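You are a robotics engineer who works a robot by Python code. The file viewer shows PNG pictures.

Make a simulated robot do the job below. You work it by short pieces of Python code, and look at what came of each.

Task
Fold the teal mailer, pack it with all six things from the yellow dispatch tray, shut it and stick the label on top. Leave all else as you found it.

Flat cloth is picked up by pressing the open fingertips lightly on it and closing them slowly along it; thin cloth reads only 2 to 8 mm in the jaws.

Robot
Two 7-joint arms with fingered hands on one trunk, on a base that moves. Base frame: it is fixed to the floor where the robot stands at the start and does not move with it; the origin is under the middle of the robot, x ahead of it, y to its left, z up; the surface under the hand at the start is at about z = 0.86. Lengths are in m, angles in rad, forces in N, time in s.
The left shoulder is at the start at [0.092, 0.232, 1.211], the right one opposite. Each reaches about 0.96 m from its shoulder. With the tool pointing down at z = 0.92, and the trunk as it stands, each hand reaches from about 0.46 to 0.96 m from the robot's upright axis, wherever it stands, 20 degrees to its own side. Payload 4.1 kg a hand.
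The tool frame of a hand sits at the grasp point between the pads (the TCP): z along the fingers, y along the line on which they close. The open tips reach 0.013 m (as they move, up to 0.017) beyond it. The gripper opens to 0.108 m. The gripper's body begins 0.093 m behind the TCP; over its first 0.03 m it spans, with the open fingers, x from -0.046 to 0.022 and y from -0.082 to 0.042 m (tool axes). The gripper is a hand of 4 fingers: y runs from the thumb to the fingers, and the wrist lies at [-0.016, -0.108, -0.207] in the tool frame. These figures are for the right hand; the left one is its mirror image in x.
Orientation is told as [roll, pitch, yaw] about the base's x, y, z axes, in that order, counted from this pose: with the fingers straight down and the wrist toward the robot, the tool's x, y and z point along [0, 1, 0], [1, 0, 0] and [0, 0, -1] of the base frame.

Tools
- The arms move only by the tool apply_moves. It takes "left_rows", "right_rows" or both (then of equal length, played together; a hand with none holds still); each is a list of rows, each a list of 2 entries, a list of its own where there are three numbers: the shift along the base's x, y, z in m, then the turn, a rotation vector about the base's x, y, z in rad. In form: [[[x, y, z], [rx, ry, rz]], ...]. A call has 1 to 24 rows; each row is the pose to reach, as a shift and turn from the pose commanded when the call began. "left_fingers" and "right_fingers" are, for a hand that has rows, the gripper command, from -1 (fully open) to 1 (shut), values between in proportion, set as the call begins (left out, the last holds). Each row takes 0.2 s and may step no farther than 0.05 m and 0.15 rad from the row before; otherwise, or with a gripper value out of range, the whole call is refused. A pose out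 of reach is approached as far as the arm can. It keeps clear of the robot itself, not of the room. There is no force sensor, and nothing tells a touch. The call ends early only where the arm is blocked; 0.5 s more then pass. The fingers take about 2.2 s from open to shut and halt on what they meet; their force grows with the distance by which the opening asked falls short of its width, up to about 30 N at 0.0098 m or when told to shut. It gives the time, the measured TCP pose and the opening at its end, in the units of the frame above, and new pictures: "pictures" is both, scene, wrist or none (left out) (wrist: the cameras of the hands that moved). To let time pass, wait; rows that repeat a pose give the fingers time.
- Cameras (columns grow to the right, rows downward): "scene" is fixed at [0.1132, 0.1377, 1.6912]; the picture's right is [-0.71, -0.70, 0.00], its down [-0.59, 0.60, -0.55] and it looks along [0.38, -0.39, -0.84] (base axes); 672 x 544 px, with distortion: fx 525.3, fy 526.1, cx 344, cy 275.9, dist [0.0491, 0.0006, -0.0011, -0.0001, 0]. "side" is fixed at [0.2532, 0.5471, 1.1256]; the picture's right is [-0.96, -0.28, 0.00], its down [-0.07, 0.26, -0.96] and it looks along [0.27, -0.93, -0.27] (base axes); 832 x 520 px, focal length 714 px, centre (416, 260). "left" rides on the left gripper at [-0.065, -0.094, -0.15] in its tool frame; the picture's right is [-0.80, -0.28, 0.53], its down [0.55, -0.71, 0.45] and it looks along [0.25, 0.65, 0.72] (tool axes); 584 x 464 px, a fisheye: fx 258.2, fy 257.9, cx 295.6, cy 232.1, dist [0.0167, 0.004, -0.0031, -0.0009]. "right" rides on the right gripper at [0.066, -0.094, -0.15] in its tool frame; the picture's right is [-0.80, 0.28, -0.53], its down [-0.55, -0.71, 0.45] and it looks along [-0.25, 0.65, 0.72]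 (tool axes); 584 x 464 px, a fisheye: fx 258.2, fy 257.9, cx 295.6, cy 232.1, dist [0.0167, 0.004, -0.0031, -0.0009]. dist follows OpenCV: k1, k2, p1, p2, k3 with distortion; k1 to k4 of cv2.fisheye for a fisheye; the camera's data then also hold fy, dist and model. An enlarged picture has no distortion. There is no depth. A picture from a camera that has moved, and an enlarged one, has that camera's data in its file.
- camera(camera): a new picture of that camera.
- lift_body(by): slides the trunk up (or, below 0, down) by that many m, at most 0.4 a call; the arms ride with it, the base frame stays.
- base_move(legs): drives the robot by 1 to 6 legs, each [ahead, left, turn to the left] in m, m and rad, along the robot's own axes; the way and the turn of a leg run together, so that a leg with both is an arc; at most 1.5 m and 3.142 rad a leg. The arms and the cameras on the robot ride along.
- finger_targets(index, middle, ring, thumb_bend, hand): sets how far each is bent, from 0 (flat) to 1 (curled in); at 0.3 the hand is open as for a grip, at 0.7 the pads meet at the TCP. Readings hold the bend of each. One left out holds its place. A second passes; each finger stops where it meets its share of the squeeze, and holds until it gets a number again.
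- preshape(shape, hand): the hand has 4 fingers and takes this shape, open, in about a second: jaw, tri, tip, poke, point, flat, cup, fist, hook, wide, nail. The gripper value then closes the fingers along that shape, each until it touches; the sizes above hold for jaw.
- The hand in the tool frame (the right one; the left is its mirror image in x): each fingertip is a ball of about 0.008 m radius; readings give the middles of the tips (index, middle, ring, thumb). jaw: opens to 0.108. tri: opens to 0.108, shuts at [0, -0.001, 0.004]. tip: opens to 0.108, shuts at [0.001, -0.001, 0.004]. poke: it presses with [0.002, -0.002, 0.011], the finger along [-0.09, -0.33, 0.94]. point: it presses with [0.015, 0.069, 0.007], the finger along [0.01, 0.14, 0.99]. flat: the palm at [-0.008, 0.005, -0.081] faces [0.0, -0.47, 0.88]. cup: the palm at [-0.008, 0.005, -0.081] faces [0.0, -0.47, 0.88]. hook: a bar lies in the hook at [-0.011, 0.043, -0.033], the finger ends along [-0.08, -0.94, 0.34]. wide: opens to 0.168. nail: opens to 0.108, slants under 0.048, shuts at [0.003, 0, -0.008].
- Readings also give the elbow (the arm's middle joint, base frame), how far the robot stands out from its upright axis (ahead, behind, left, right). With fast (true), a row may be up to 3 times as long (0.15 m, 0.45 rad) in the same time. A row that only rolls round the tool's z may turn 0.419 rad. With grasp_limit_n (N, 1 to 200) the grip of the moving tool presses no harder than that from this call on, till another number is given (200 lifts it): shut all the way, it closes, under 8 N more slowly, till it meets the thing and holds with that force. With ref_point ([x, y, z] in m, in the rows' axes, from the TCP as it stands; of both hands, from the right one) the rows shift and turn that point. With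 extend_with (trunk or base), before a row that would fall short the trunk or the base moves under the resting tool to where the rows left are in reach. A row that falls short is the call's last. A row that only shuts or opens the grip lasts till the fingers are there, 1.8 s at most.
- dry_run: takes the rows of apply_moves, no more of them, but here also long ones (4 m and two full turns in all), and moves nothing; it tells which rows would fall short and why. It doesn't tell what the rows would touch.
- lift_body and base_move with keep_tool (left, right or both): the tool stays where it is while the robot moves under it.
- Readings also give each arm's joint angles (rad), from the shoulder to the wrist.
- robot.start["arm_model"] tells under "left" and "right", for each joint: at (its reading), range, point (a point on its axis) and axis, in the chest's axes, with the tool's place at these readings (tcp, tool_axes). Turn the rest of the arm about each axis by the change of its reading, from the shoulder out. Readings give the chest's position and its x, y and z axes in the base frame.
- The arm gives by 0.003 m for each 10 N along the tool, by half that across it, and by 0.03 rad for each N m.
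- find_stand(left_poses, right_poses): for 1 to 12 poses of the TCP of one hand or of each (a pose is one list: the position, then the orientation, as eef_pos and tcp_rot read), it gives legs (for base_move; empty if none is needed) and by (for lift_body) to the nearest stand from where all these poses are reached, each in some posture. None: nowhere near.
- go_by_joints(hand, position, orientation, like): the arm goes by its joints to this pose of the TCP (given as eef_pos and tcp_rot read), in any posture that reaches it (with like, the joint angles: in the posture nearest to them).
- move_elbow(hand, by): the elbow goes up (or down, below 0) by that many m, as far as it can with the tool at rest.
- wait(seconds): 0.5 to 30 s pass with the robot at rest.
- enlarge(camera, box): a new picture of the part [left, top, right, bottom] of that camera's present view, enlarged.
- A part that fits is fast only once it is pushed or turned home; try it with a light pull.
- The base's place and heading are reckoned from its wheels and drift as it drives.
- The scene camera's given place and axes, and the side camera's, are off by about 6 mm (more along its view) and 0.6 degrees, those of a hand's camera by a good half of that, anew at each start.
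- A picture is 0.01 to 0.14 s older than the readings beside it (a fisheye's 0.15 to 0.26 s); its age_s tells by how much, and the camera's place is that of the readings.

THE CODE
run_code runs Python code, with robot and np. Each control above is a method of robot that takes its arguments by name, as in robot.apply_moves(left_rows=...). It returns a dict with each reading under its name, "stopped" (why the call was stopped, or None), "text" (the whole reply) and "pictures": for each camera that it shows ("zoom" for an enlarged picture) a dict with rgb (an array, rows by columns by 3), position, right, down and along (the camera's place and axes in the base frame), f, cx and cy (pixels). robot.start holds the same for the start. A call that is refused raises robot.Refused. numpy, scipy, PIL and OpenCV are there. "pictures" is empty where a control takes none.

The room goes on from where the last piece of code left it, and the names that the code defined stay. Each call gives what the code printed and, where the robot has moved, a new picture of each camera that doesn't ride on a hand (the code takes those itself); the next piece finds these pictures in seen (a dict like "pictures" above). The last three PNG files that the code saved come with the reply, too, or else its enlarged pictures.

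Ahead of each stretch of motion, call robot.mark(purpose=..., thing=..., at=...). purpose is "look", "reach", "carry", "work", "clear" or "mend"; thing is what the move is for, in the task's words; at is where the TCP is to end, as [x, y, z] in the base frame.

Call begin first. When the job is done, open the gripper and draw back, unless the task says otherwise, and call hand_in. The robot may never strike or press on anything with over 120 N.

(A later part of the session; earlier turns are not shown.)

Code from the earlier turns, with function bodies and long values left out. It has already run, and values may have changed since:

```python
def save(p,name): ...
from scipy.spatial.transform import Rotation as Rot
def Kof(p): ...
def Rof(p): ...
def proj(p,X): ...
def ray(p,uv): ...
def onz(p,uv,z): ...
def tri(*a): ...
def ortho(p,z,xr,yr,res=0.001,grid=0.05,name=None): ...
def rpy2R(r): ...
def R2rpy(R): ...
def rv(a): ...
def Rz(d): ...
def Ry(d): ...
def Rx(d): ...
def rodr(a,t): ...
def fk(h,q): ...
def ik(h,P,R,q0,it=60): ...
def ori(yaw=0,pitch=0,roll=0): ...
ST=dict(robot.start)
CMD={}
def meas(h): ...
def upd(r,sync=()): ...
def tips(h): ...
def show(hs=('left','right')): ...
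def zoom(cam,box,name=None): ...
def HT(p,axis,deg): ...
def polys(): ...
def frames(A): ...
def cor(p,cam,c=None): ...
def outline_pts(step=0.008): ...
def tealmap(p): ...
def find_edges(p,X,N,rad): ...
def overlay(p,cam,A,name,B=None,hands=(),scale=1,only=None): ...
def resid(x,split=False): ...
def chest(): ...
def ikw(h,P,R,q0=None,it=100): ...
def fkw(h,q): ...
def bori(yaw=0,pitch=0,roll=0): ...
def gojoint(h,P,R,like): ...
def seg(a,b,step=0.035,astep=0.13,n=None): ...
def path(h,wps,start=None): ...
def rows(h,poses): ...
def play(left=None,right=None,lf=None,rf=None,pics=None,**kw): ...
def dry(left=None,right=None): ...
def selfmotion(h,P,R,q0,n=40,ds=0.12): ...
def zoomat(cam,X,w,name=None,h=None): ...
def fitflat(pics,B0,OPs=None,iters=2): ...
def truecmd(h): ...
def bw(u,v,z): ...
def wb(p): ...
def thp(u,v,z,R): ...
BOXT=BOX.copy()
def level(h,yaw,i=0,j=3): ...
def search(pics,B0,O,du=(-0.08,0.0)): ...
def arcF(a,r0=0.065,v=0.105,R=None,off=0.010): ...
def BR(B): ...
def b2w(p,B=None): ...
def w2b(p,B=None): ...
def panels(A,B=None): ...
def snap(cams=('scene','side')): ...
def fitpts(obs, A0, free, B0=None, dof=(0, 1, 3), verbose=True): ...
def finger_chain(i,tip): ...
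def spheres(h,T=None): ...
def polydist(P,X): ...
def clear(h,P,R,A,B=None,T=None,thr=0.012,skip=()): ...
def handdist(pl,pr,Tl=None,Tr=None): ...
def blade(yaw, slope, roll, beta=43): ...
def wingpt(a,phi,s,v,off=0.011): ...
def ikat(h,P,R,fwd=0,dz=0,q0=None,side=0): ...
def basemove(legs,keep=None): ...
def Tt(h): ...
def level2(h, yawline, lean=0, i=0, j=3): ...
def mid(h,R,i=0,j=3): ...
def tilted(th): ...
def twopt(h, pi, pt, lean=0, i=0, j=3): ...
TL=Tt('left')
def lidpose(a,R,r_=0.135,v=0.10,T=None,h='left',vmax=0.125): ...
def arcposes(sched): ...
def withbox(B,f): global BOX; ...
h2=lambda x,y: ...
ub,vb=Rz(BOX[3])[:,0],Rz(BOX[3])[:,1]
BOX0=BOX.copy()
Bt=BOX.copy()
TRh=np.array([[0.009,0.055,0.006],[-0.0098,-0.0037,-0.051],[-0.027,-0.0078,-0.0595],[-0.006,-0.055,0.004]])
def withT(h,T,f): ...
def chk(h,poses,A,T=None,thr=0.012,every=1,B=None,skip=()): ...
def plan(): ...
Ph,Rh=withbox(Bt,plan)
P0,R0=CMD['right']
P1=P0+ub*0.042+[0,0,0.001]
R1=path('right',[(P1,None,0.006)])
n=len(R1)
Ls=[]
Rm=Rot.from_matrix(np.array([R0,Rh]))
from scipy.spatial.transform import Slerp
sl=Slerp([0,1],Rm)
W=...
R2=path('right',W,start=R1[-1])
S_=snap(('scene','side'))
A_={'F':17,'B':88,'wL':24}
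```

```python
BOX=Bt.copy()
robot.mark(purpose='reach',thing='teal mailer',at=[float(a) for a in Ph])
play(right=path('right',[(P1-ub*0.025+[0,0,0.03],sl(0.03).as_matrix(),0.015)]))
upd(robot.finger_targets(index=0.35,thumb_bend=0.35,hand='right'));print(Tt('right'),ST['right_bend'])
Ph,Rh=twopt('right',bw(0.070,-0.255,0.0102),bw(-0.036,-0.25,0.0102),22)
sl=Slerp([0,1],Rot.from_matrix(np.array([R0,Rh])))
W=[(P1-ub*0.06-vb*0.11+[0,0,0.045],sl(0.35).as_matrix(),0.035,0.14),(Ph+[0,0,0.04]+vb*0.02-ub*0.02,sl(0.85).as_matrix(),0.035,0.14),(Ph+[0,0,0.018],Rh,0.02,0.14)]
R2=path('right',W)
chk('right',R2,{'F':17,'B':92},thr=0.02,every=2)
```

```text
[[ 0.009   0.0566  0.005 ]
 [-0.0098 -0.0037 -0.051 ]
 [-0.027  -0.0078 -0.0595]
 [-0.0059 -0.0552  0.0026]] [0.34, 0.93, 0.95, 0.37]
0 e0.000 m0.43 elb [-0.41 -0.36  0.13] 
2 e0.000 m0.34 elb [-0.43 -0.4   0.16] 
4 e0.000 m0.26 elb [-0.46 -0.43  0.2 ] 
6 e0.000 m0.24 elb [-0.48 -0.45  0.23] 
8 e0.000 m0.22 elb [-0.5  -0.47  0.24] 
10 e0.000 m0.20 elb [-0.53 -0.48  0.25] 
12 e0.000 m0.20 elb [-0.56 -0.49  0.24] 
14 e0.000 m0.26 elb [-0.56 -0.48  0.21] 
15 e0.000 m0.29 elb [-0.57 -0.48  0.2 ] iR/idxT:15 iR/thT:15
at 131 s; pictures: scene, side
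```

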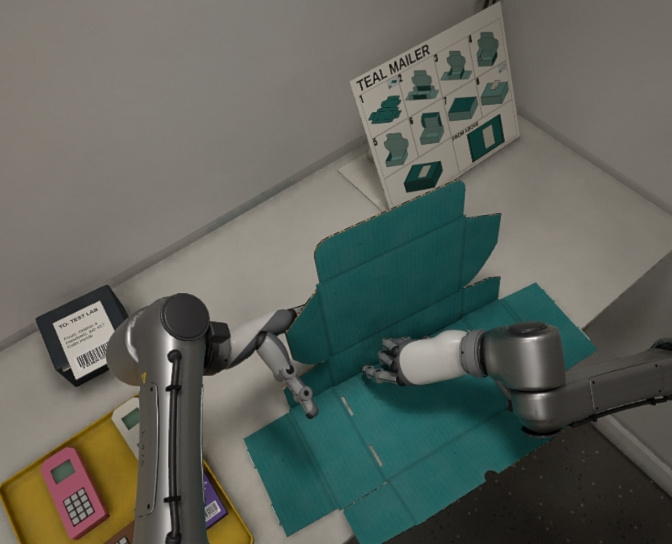

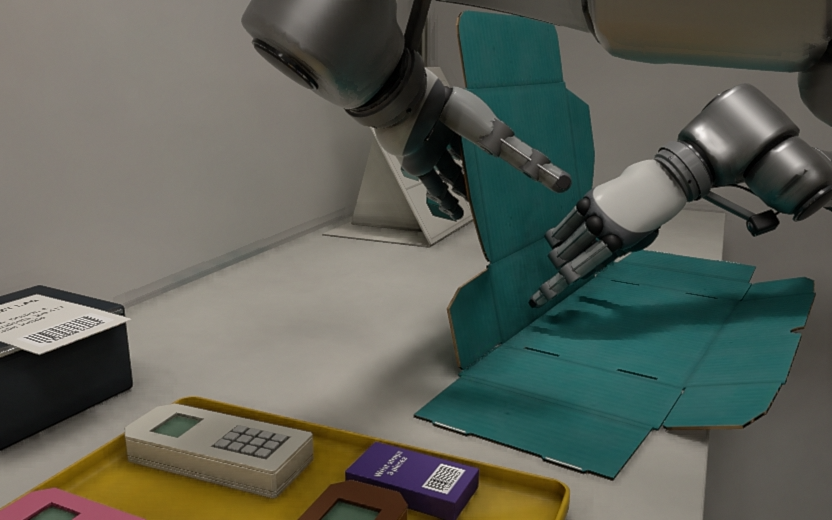

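```python
S_=snap(('scene','side'));sc,sd=S_['scene'],S_['side']
obs=[(sd,'side','iL',10,(414,414)),(sd,'side','iL',1,(615,479)),(sc,'scene','iL',10,(244,437)),(sc,'scene','iL',1,(286,535)),(sc,'scene','iR',10,(537,282)),(sc,'scene','iR',1,(597,348)),
 (sc,'scene','wR',1,(501,213)),(sd,'side','eBL',2,(459,368)),(sd,'side','eFL',3,(744,428))]
Bn,An=fitpts(obs,{'F':17,'B':80,'wL':24},['B','F'],B0=BOX)
print(w2b(np.r_[Bn[:2],0.86],BOXT),Bn[3]-BOXT[3])
overlay(sd,'side',An,'b.png',B=Bn,hands=('left','right'),scale=2)
overlay(sc,'scene',An,'a.png',B=Bn,hands=('left','right'),scale=2)
print(clear('left',*meas('left'),An,B=Bn))
```

```text
[  0.2295  -0.1821   0.8648 -16.8284   0.       0.    ] {'F': 15.6, 'B': 77.3, 'wL': 24.0} [ 0.4 -0.2 -0.9 -1.6  0.1  1.2  1.7  0.9 -1.3  0.   0.1  1.2 -0.3  0.4 -0.  -1.9 -0.4  0.1]
[-0.1254  0.0008 -0.0048] -9.171758281520145
wL/palm:9 wL/idx1:10 wL/idx2:10 lid/idxT:7 lid/idx3:9 lid/idx2:10
at 131 s; pictures: b.png, a.png
```

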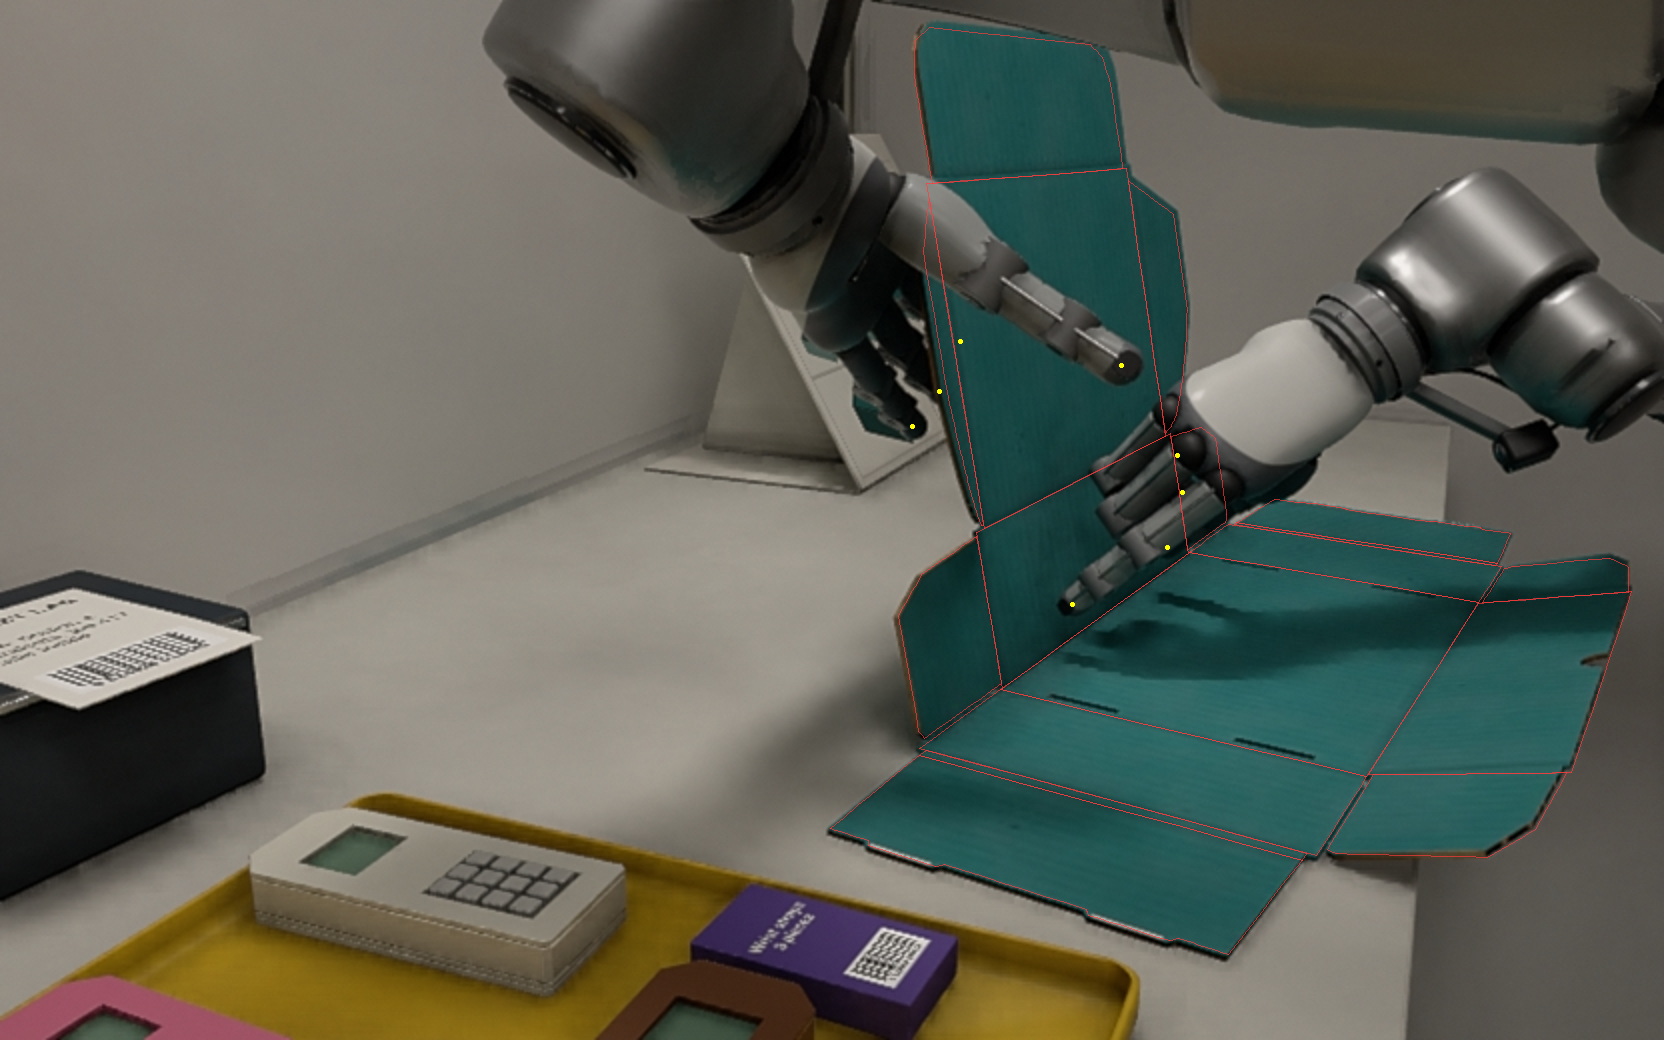

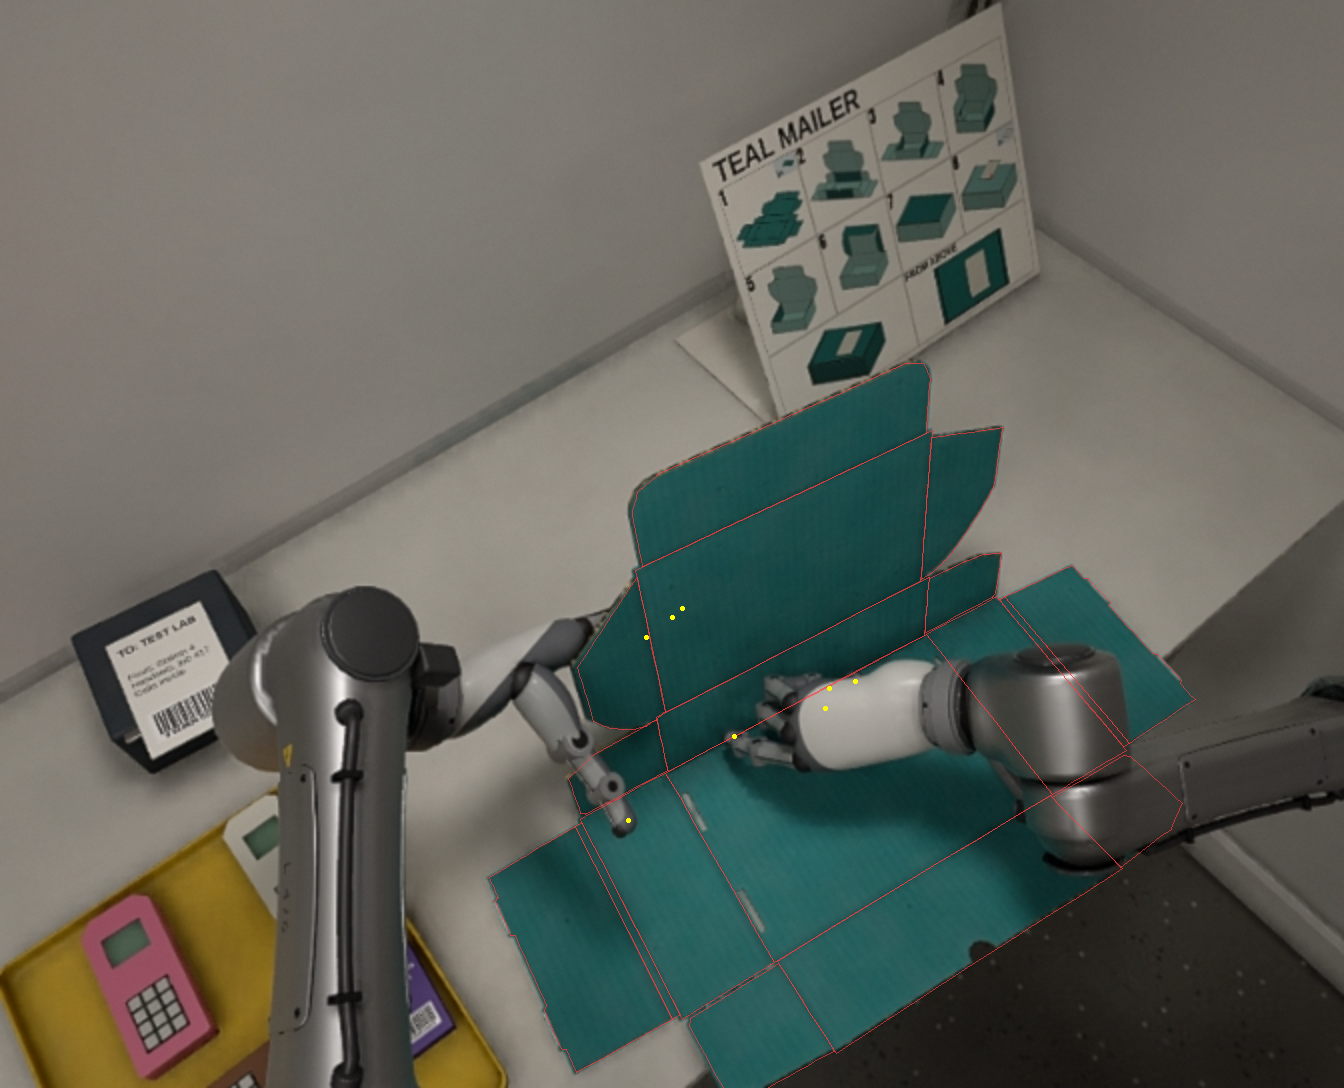

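```python
BOX=Bn[:4].copy();ub,vb=Rz(BOX[3])[:,0],Rz(BOX[3])[:,1]
Ph,Rh=twopt('right',bw(0.073,-0.256,0.0102),bw(-0.035,-0.252,0.0102),22)
sl=Slerp([0,1],Rot.from_matrix(np.array([CMD['right'][1],Rh])))
Pc=CMD['right'][0]
W=[(Pc-ub*0.05-vb*0.11+[0,0,0.015],sl(0.33).as_matrix(),0.035,0.14),(Ph+[0,0,0.04]+vb*0.02-ub*0.02,sl(0.85).as_matrix(),0.035,0.14),(Ph+[0,0,0.012],Rh,0.02,0.14),(Ph+[0,0,-0.0055],Rh,0.007)]
R2=path('right',W)
chk('right',R2,An,thr=0.015,every=3)
robot.mark(purpose='reach',thing='teal mailer',at=[float(a) for a in Ph])
play(right=R2);show(('right',));print(wb(tips('right')).round(3),w2b(ST['right_elbow'],BOXT))
S_=snap(('scene','side'));sc,sd=S_['scene'],S_['side']
overlay(sc,'scene',An,'a.png',hands=('left','right'),scale=2)
```

```text
0 e0.000 m0.43 elb [-0.41 -0.36  0.14] B/idxT:15
3 e0.000 m0.29 elb [-0.45 -0.42  0.19] 
6 e0.000 m0.24 elb [-0.48 -0.46  0.25] 
9 e0.000 m0.23 elb [-0.53 -0.48  0.27] 
12 e0.000 m0.29 elb [-0.57 -0.49  0.25] 
15 e0.000 m0.37 elb [-0.57 -0.48  0.21] iR/idxT:-2 iR/thT:-2 iR/idx3:8 table/idxT:3
16 e0.000 m0.37 elb [-0.57 -0.48  0.2 ] iR/idxT:-8 iR/thT:-8 iR/idx3:2 table/idxT:-3
right pos [0.1736, -0.4334, 0.8734] rot [ 22.    2.5 -26.5] open 0.0966 fingers [0.35, 0.93, 0.95, 0.36] q [0.115, 0.867, -0.105, 2.147, 0.679, -1.312, 1.045] elbow [-0.2729, -0.5311, 0.9441]
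   err mm [ 1.3 -0.4  5.7] deg [ 0.4  0.7 -0. ]
[[ 0.075 -0.257  0.011]
 [ 0.013 -0.284  0.057]
 [ 0.006 -0.302  0.059]
 [-0.037 -0.253  0.012]] [-0.5768 -0.412   0.0793]
at 135 s; pictures: scene, side, a.png
```

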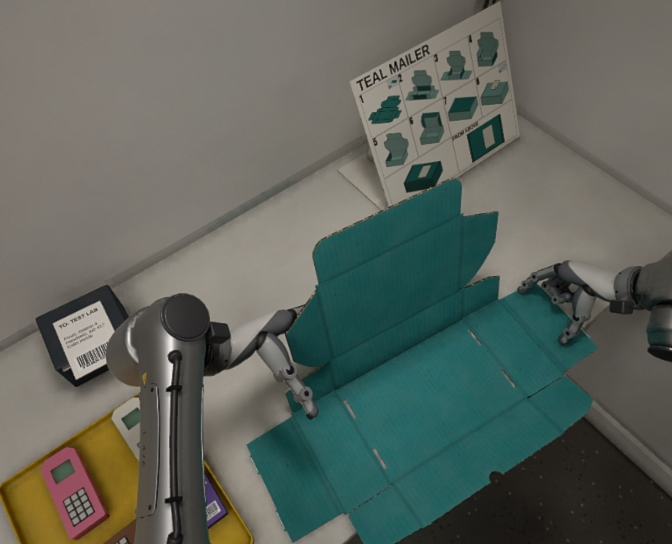

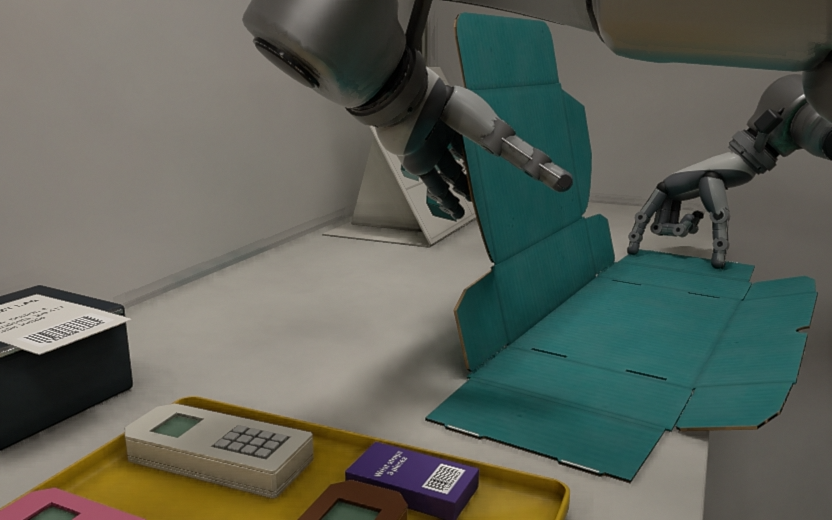

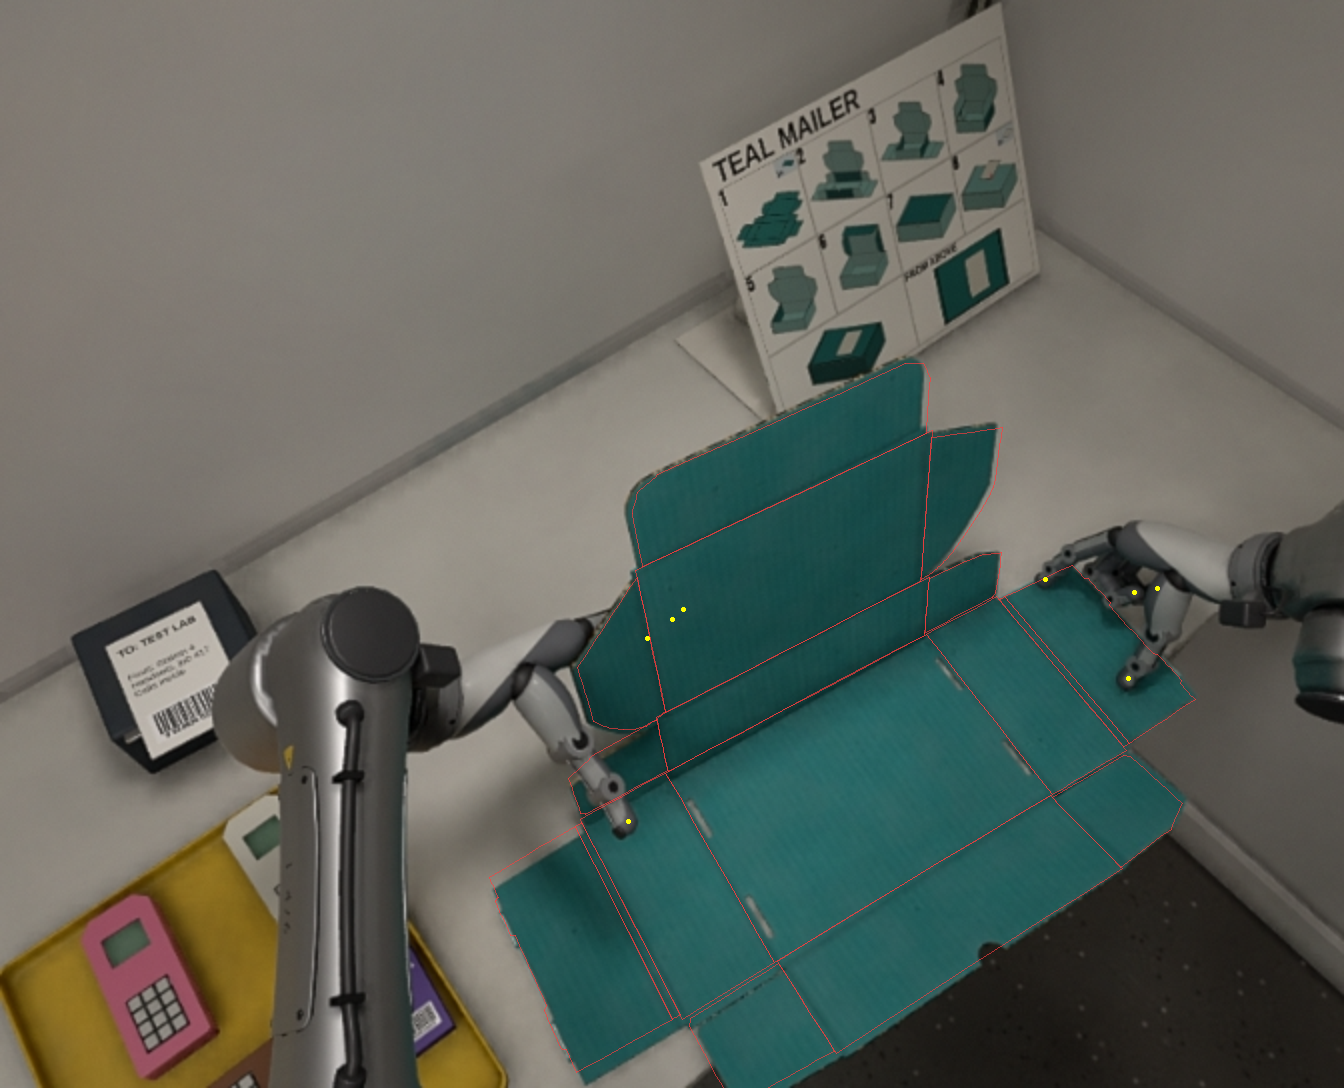

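```python
obs=[(sd,'side','iL',10,(426,418)),(sd,'side','iL',1,(628,481)),(sc,'scene','iL',10,(247,444)),(sc,'scene','iL',1,(292.5,541)),(sc,'scene','iR',1,(597,348)),(sc,'scene','wR',1,(497.5,211)),(sd,'side','eBL',2,(469,371))]
Bn,An=fitpts(obs,An,['B'],B0=BOX);BOX=Bn[:4].copy();ub,vb=Rz(BOX[3])[:,0],Rz(BOX[3])[:,1]
key=np.array([(76,-93,35,-80,0.100,0.140),(97,-90,40,-72,0.092,0.140),(110,-88,43,-62,0.086,0.138),(125,-86,47,-50,0.08,0.134),(140,-84,52,-36,0.075,0.129),(155,-82,57,-22,0.072,0.124),(168,-80,60,-10,0.07,0.12),(177,-80,62,-4,0.07,0.118)])
def interp(key,xs): return [tuple([x]+[float(np.interp(x,key[:,0],key[:,j])) for j in range(1,key.shape[1])]) for x in xs]
xs=list(np.linspace(80,170,16))+[174,177]
arc=arcposes(interp(key,xs))
print(np.round((arc[0][0]-CMD['left'][0])*1000))
dry(left=arc)
```

```text
[  0.2251  -0.182    0.8648 -15.7415   0.       0.    ] {'F': 15.6, 'B': 75.3, 'wL': 24.0} [-0.6 -0.5  1.4 -1.1 -0.5 -0.   0.1  0.7  0.7  0.  -0.4  0.7 -1.5 -2.3]
80.0 [0.133  0.0985 0.1367] 0.0 0.48 elbow [-0.29  0.45  0.26] wL/palm:1 wL/idx1:3 lid/idxT:4
86.0 [0.1172 0.0962 0.1411] 0.0 0.52 elbow [-0.3   0.47  0.25] wL/palm:3 wL/idx1:6 lid/idxT:4
92.0 [0.1009 0.0939 0.1436] 0.0 0.56 elbow [-0.3   0.49  0.25] lid/idxT:3
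98.0 [0.0845 0.0915 0.1442] 0.0 0.6 elbow [-0.31  0.51  0.25] lid/idxT:3
104.0 [0.0691 0.0888 0.1422] 0.0 0.64 elbow [-0.32  0.52  0.25] lid/idxT:3
110.0 [0.0541 0.086  0.1386] 0.0 0.68 elbow [-0.32  0.53  0.26] lid/idxT:3
116.0 [0.04   0.0836 0.1328] 0.0 0.72 elbow [-0.33  0.54  0.26] lid/idxT:3
122.0 [0.0268 0.0812 0.1256] 0.0 0.75 elbow [-0.33  0.55  0.26] lid/idxT:2
128.0 [0.0147 0.079  0.1169] 0.0 0.69 elbow [-0.33  0.55  0.27] lid/idxT:2
134.0 [0.004  0.077  0.1069] 0.0 0.65 elbow [-0.33  0.56  0.28] lid/idxT:2 lid/midT:5
140.0 [-0.0054  0.075   0.0959] 0.0 0.61 elbow [-0.33  0.56  0.28] lid/idxT:2 lid/midT:4
146.0 [-0.0136  0.0738  0.0839] 0.0 0.59 elbow [-0.33  0.56  0.29] lid/idxT:2 lid/midT:3
152.0 [-0.0202  0.0726  0.0714] 0.0 0.57 elbow [-0.33  0.56  0.29] lid/midT:2 lid/idxT:2
158.0 [-0.025   0.0715  0.0593] 0.0 0.56 elbow [-0.33  0.55  0.29] lid/midT:2 lid/idxT:3
164.0 [-0.0285  0.0706  0.047 ] 0.0 0.55 elbow [-0.33  0.55  0.29] lid/midT:1 lid/idxT:5
170.0 [-0.0308  0.07    0.0346] 0.0 0.56 elbow [-0.32  0.55  0.29] lid/midT:1
174 [-0.0319  0.07    0.0263] 0.0 0.57 elbow [-0.32  0.54  0.29] lid/midT:1
177 [-0.0323  0.07    0.0202] 0.0 0.58 elbow [-0.32  0.54  0.29] lid/midT:1
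[-16.   9.  -2.]
every row is in reach
left fingertips at the last pose, as now bent (base frame): [[0.189, -0.096, 0.888], [0.213, -0.107, 0.88], [0.237, -0.1, 0.886], [0.216, 0.069, 0.903]]
at 135 s; pictures: scene, side
```

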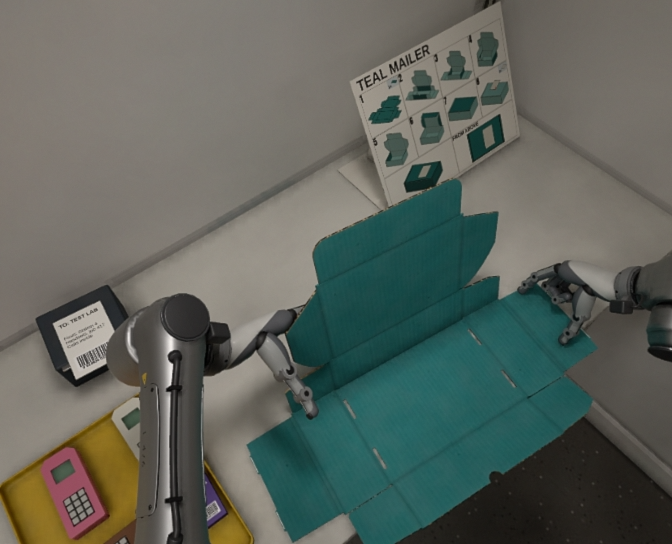

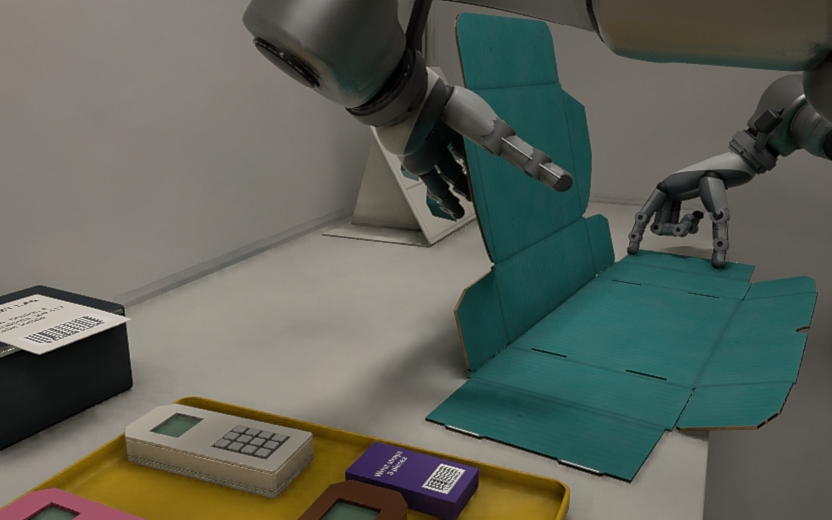

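```python
robot.mark(purpose='work',thing='teal mailer',at=[float(a) for a in arc[-1][0]])
play(left=arc[:16]);show();print(wb(tips('left')).round(3))
S_=snap(('scene','side'));sc,sd=S_['scene'],S_['side']
A_={'F':15,'B':170,'wL':24}
overlay(sc,'scene',A_,'a.png',hands=('left','right'),scale=2);overlay(sd,'side',A_,'b.png',hands=('left','right'),scale=2)
```

```text
left pos [0.2004, 0.0116, 0.9084] rot [ -3.2  10.5 -88.4] open 0.1507 fingers [0.01, 0.0, 0.0, 0.3] q [1.206, 0.846, -1.196, 2.0, 1.496, -1.103, -0.065] elbow [0.0966, 0.399, 1.1473]
   err mm [1.  2.2 6.6] deg [-3.2 -1.3  0.6]
right pos [0.1732, -0.4336, 0.8737] rot [ 21.7   2.8 -26.2] open 0.0967 fingers [0.35, 0.93, 0.95, 0.33] q [0.12, 0.871, -0.108, 2.136, 0.689, -1.314, 1.038] elbow [-0.2704, -0.5312, 0.9428]
   err mm [ 0.9 -0.6  6. ] deg [0.2 1.  0.3]
[[-0.056  0.078  0.054]
 [-0.027  0.069  0.05 ]
 [-0.009  0.086  0.054]
 [-0.088  0.239  0.057]]
at 139 s; pictures: scene, side, a.png, b.png
```

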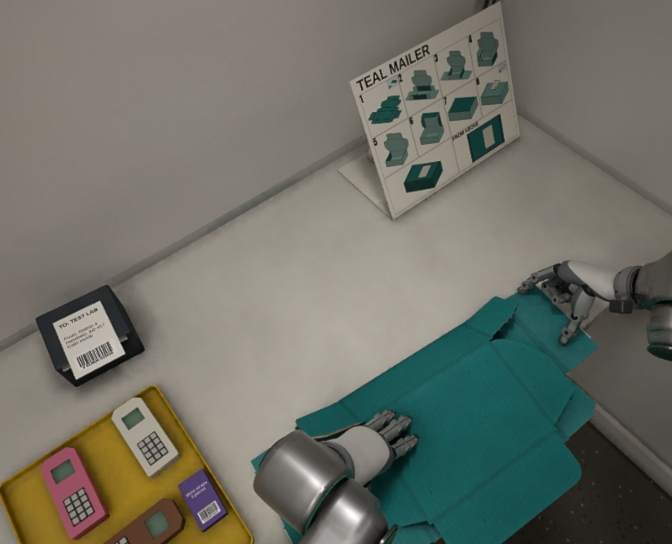

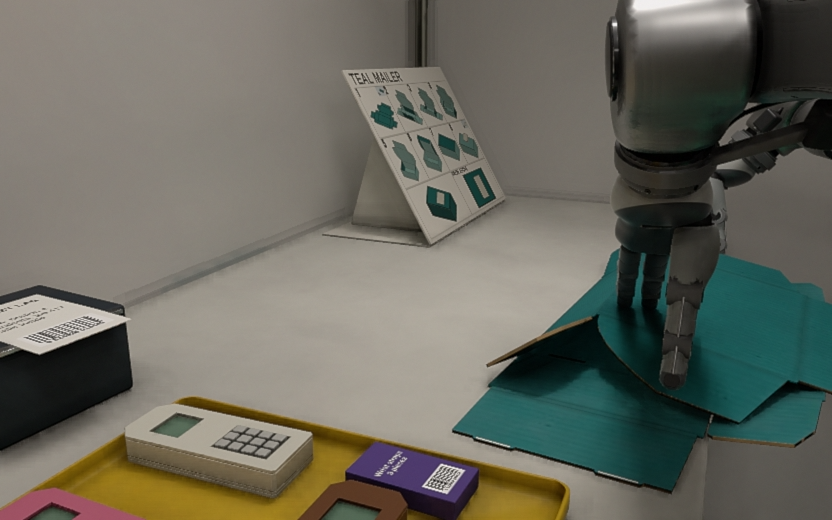

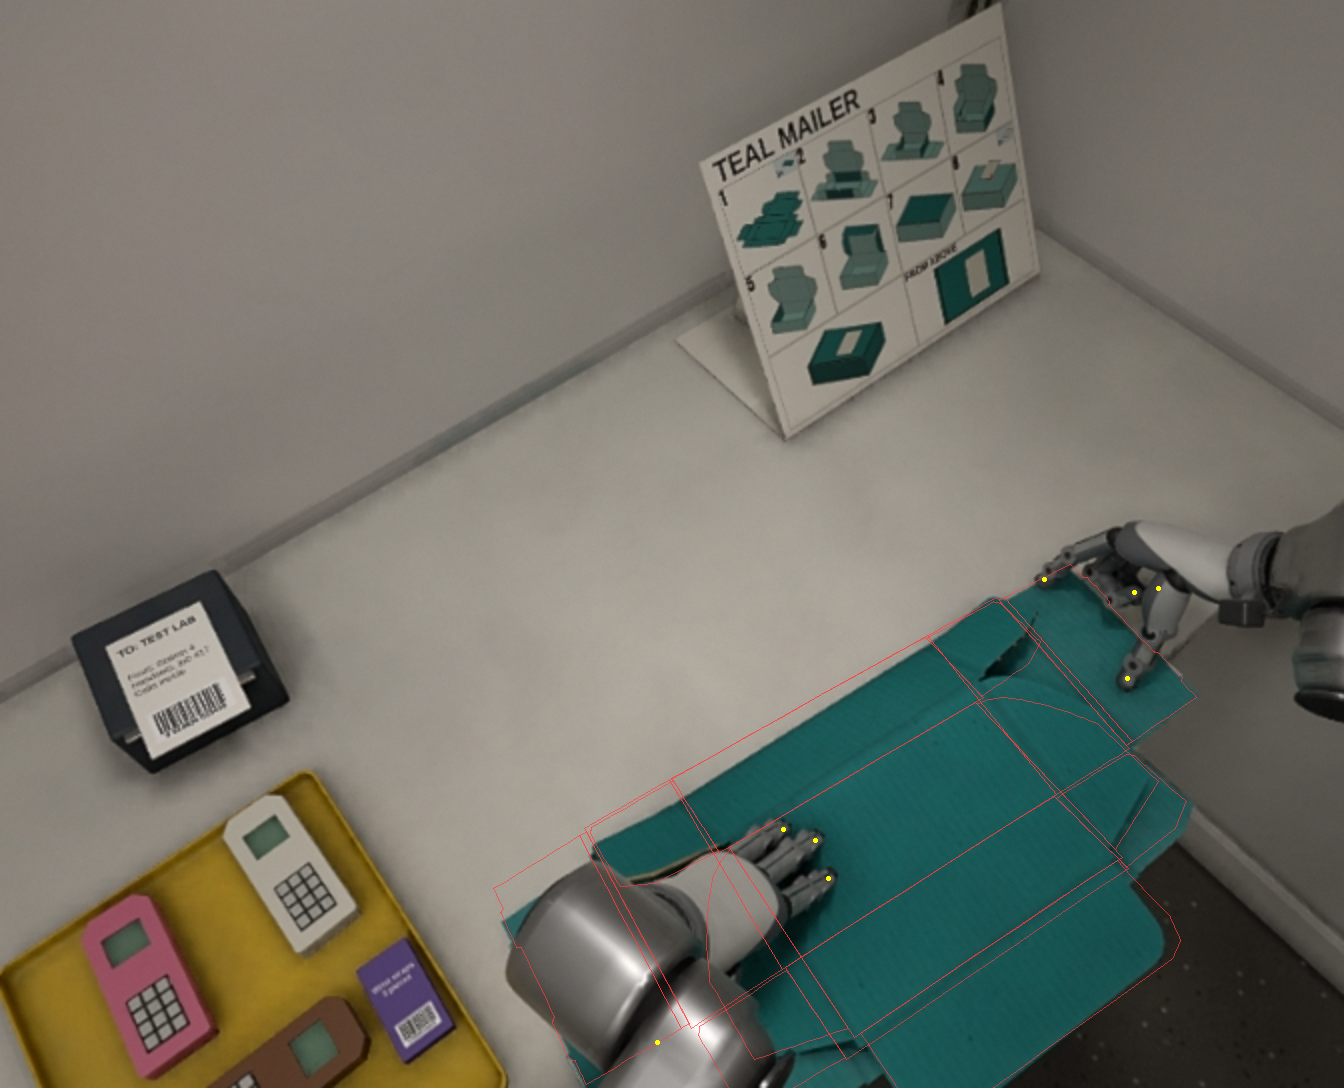

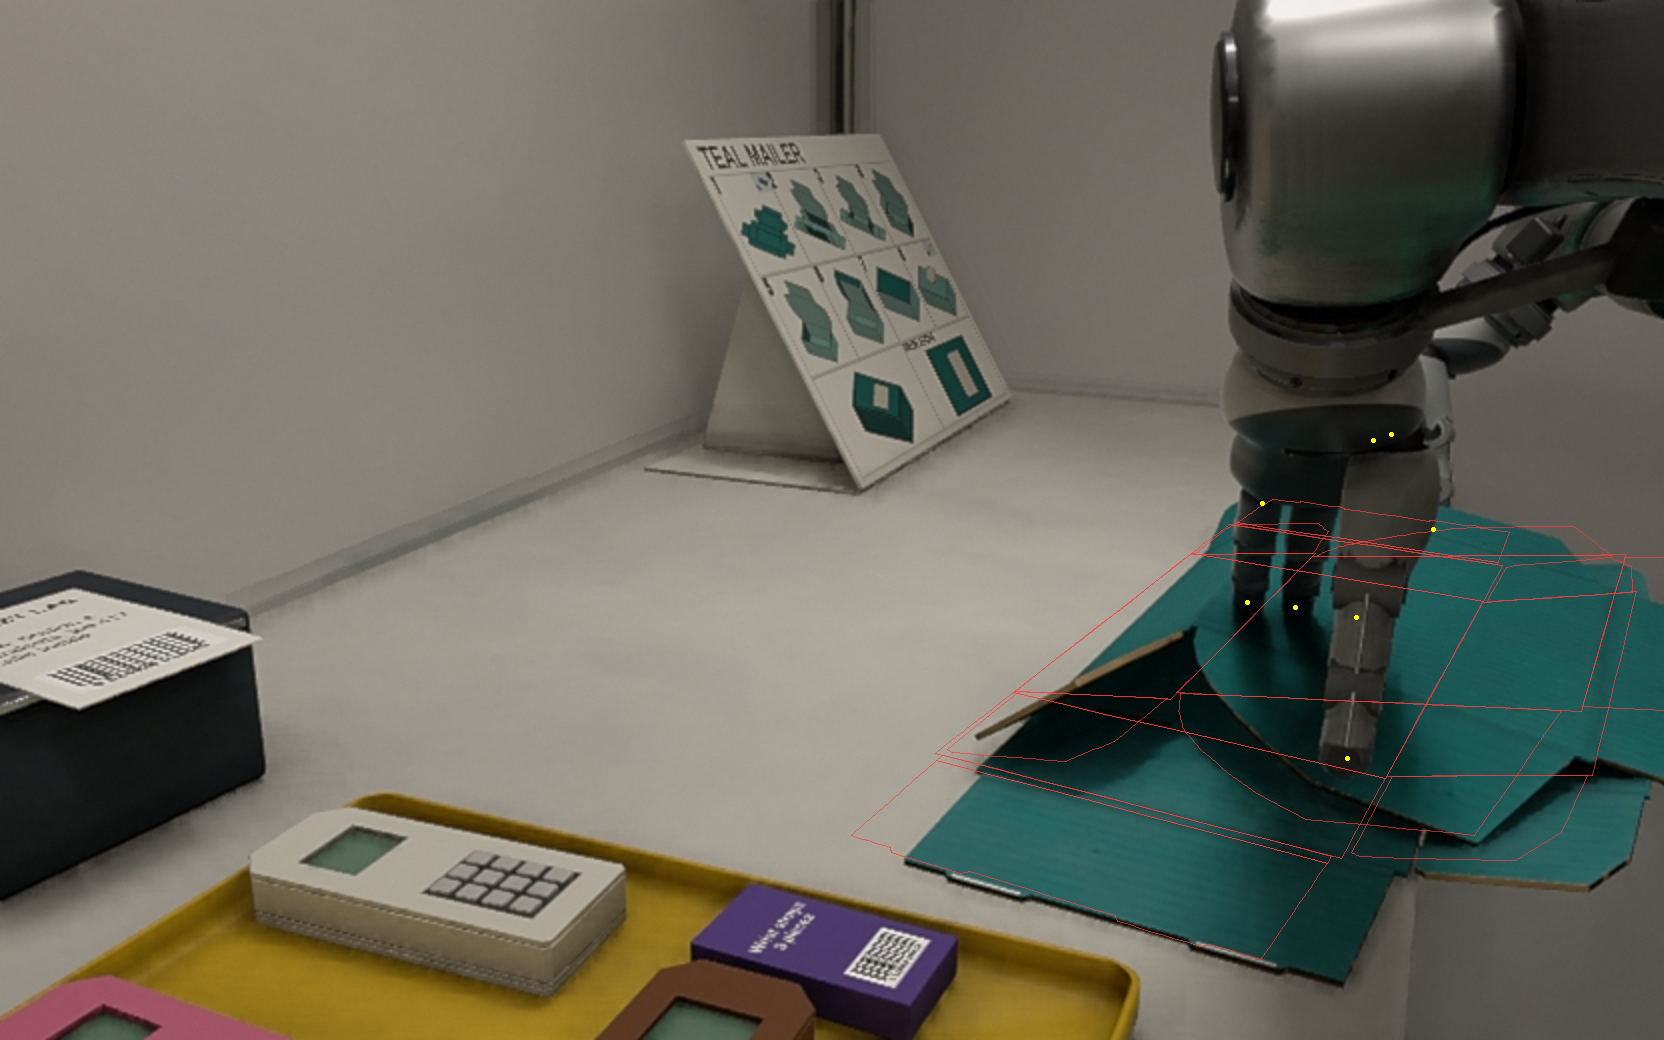

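```python
obs=[(sd,'side','iL',10,h2(906,860)),(sd,'side','iL',1,h2(1343,982)),(sc,'scene','iL',10,h2(501,922)),(sc,'scene','iR',1,h2(1196,697)),(sd,'side','eBL',2,h2(977,737)),(sd,'side','eBL',5,h2(1195,630)),(sd,'side','eFL',3,h2(1590,887)),(sd,'side','wL',1,h2(1478,842)),(sd,'side','lid',2,h2(1577,760)),(sc,'scene','eBR',3,h2(1036,614)),(sc,'scene','eBR',5,h2(981,680))]
Bn,An=fitpts(obs,{'F':15,'B':150,'wL':24,'lid':35},['B','lid','F','wL'],B0=BOX);print(w2b(np.r_[Bn[:2],0.86],BOXT),Bn[3]-BOXT[3])
overlay(sd,'side',An,'b.png',B=Bn,hands=('left','right'),scale=2)
```

```text
[  0.2138  -0.1765   0.8648 -13.0784   0.       0.    ] {'F': 9.7, 'B': 142.2, 'wL': 16.1, 'lid': 47.4} [-0.6  0.1  0.4  0.   0.3  0.4  0.1 -0.8  4.8  8.9 -5.8  1.2 -0.5  0.  -3.4 -0.4  2.1  0.2  1.3  3.7  0.2 -3.3]
[-0.1417  0.0043 -0.0048] -5.421769784601393
at 139 s; pictures: b.png
```

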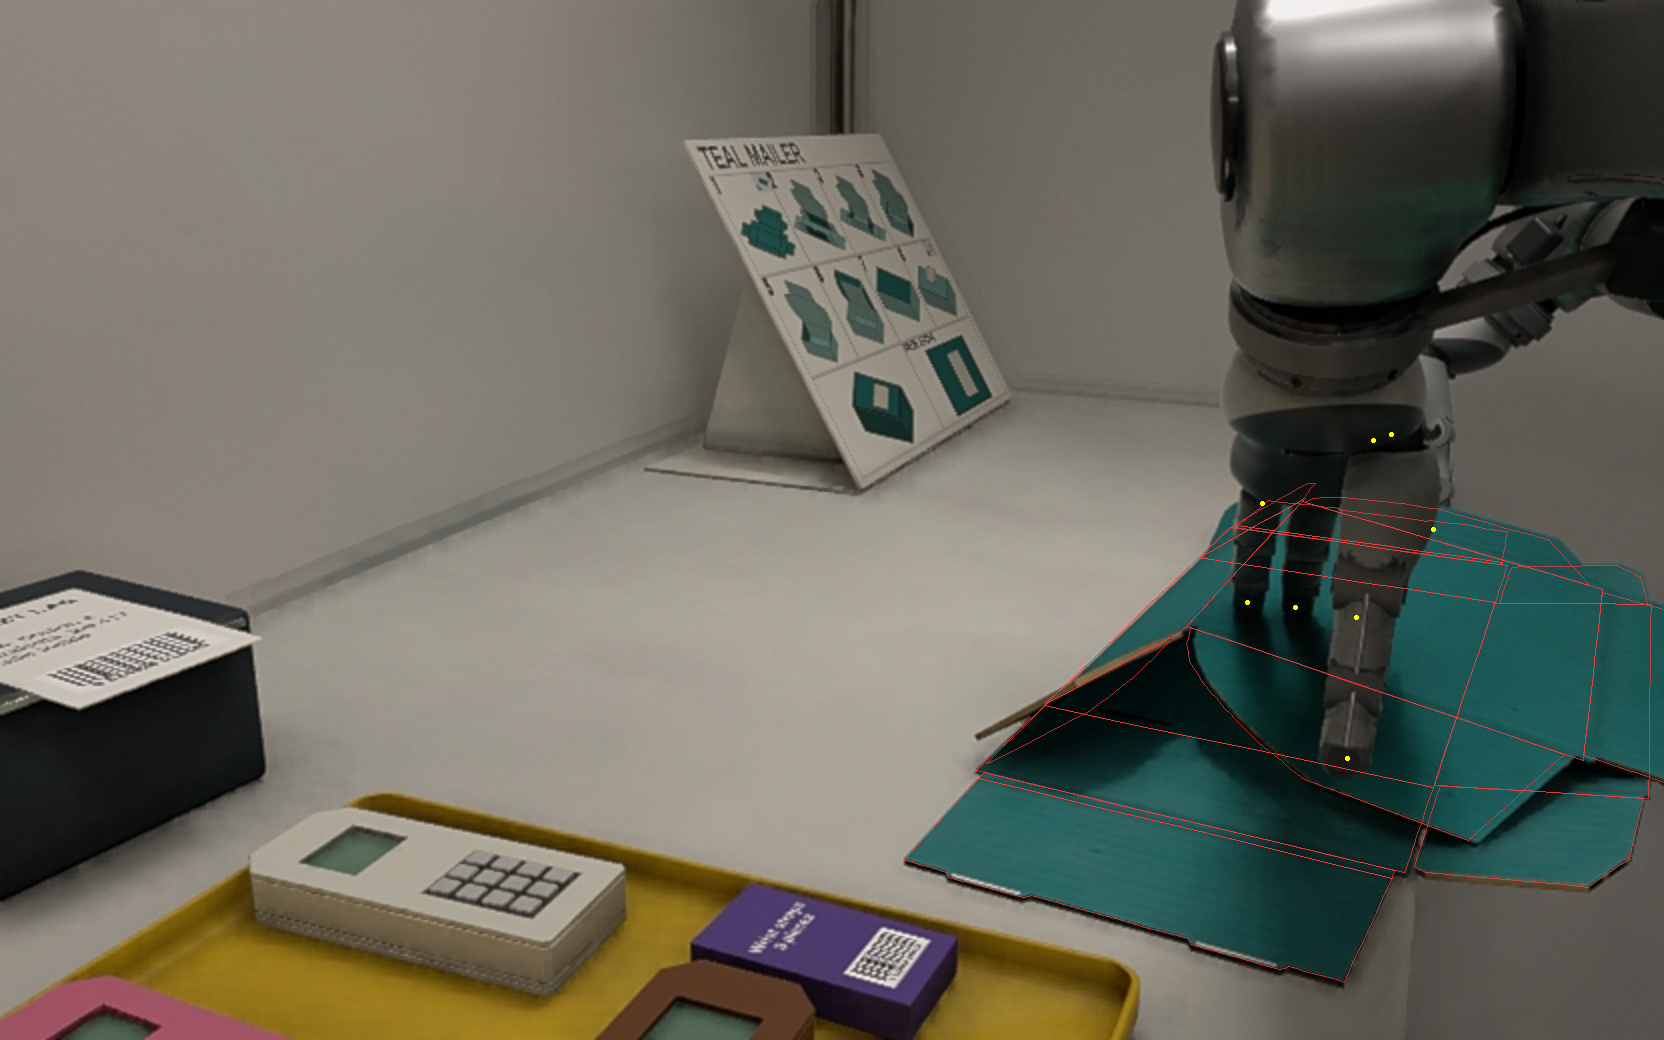

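```python
BOX=Bn[:4].copy();ub,vb=Rz(BOX[3])[:,0],Rz(BOX[3])[:,1]
key=np.array([(62,-93,35,-80,0.12,0.140),(76,-93,35,-80,0.105,0.140),(97,-90,40,-72,0.092,0.140),(110,-88,43,-62,0.086,0.138),(125,-86,47,-50,0.08,0.134),(140,-84,52,-36,0.075,0.129),(155,-84,57,-22,0.072,0.124),(168,-82,60,-10,0.07,0.12)])
back=arcposes(interp(key,list(np.linspace(163,70,15))))
dry(left=back)
```

```text
163.0 [-0.028   0.0708  0.0491] 0.0 0.5 elbow [-0.33  0.56  0.29] lid/midT:1 lid/idxT:4
156.35714285714286 [-0.0238  0.0718  0.0626] 0.0 0.5 elbow [-0.34  0.56  0.29] lid/midT:2 lid/idxT:3
149.71428571428572 [-0.0179  0.0731  0.0761] 0.0 0.51 elbow [-0.34  0.57  0.29] lid/idxT:2 lid/midT:2
143.07142857142856 [-0.0098  0.0744  0.0899] 0.0 0.52 elbow [-0.34  0.57  0.29] lid/idxT:2 lid/midT:3
136.42857142857142 [0.     0.0762 0.1026] 0.0 0.54 elbow [-0.34  0.57  0.28] lid/idxT:2 lid/midT:5
129.78571428571428 [0.0114 0.0784 0.114 ] 0.0 0.59 elbow [-0.34  0.57  0.27] lid/idxT:2 lid/midT:6
123.14285714285714 [0.0244 0.0807 0.124 ] 0.0 0.64 elbow [-0.34  0.57  0.27] lid/idxT:2
116.5 [0.0389 0.0834 0.1323] 0.0 0.7 elbow [-0.34  0.56  0.26] lid/idxT:3
109.85714285714286 [0.0545 0.0861 0.1387] 0.0 0.73 elbow [-0.34  0.55  0.25] lid/idxT:3
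103.21428571428571 [0.0711 0.0891 0.1426] 0.0 0.69 elbow [-0.33  0.54  0.25] lid/idxT:3
96.57142857142857 [0.0883 0.0923 0.1443] 0.0 0.65 elbow [-0.32  0.52  0.24] lid/idxT:3
89.92857142857143 [0.1065 0.0964 0.143 ] 0.0 0.6 elbow [-0.32  0.51  0.24] lid/idxT:4
83.28571428571428 [0.1244 0.1005 0.1393] 0.0 0.56 elbow [-0.31  0.49  0.24] wL/palm:3 wL/idx1:5 lid/idxT:4
76.64285714285714 [0.1417 0.1046 0.1334] 0.0 0.51 elbow [-0.3   0.47  0.24] wL/palm:0 wL/idx1:3 lid/idxT:4
70.0 [0.1586 0.1114 0.1252] 0.0 0.47 elbow [-0.3   0.46  0.25] wL/palm:-3 wL/idx1:0 lid/idxT:4 lid/idx3:6
every row is in reach
left fingertips at the last pose, as now bent (base frame): [[0.381, -0.105, 1.009], [0.398, -0.106, 0.987], [0.401, -0.085, 0.972], [0.283, 0.027, 1.027]]
at 141 s; pictures: scene, side
```

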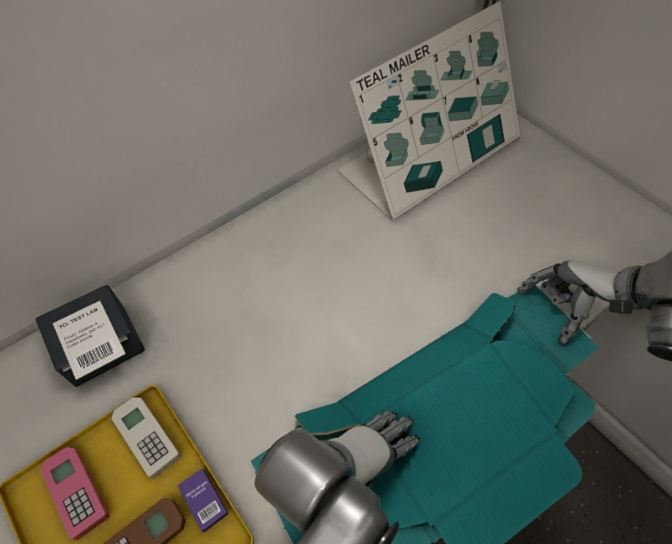

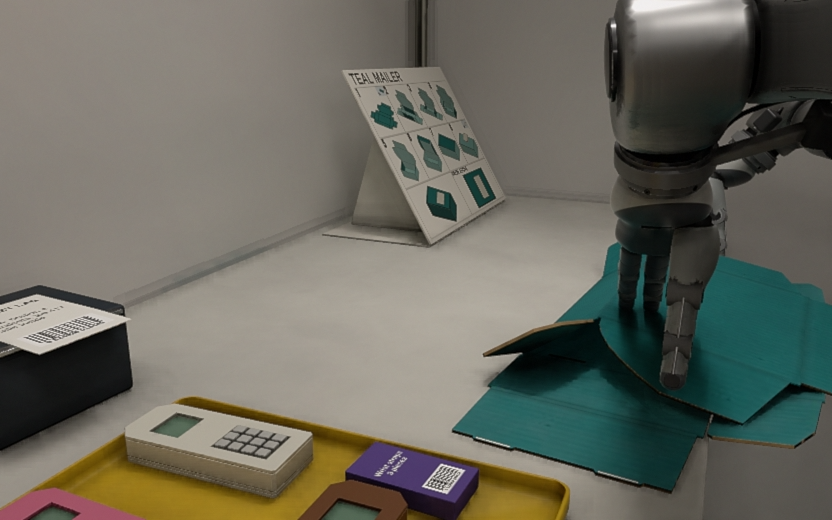

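```python
robot.mark(purpose='clear',thing='teal mailer',at=[float(a) for a in back[-1][0]])
play(left=back);show();print(wb(tips('left')).round(3))
S_=snap(('scene','side'));sc,sd=S_['scene'],S_['side']
A_={'F':13,'B':62,'lid':20,'wL':20}
overlay(sc,'scene',A_,'a.png',hands=('left','right'),scale=2);overlay(sd,'side',A_,'b.png',hands=('left','right'),scale=2)
```

```text
left pos [0.3121, -0.0234, 1.0159] rot [-57.4  16.5 -57.3] open 0.1504 fingers [0.01, 0.0, 0.0, 0.3] q [1.281, 0.611, -0.901, 1.073, 2.168, -1.407, 0.227] elbow [0.127, 0.3134, 1.1482]
   err mm [-1.6  1.1 -0.5] deg [-0.2 -0.1  0. ]
right pos [0.1737, -0.4341, 0.8736] rot [ 22.    2.5 -26.4] open 0.096 fingers [0.35, 0.93, 0.95, 0.33] q [0.113, 0.866, -0.108, 2.142, 0.681, -1.311, 1.044] elbow [-0.2722, -0.5277, 0.9448]
   err mm [ 1.4 -1.1  5.9] deg [0.4 0.7 0. ]
[[0.144 0.109 0.149]
 [0.157 0.111 0.125]
 [0.159 0.132 0.111]
 [0.02  0.215 0.167]]
at 145 s; pictures: scene, side, a.png, b.png
```

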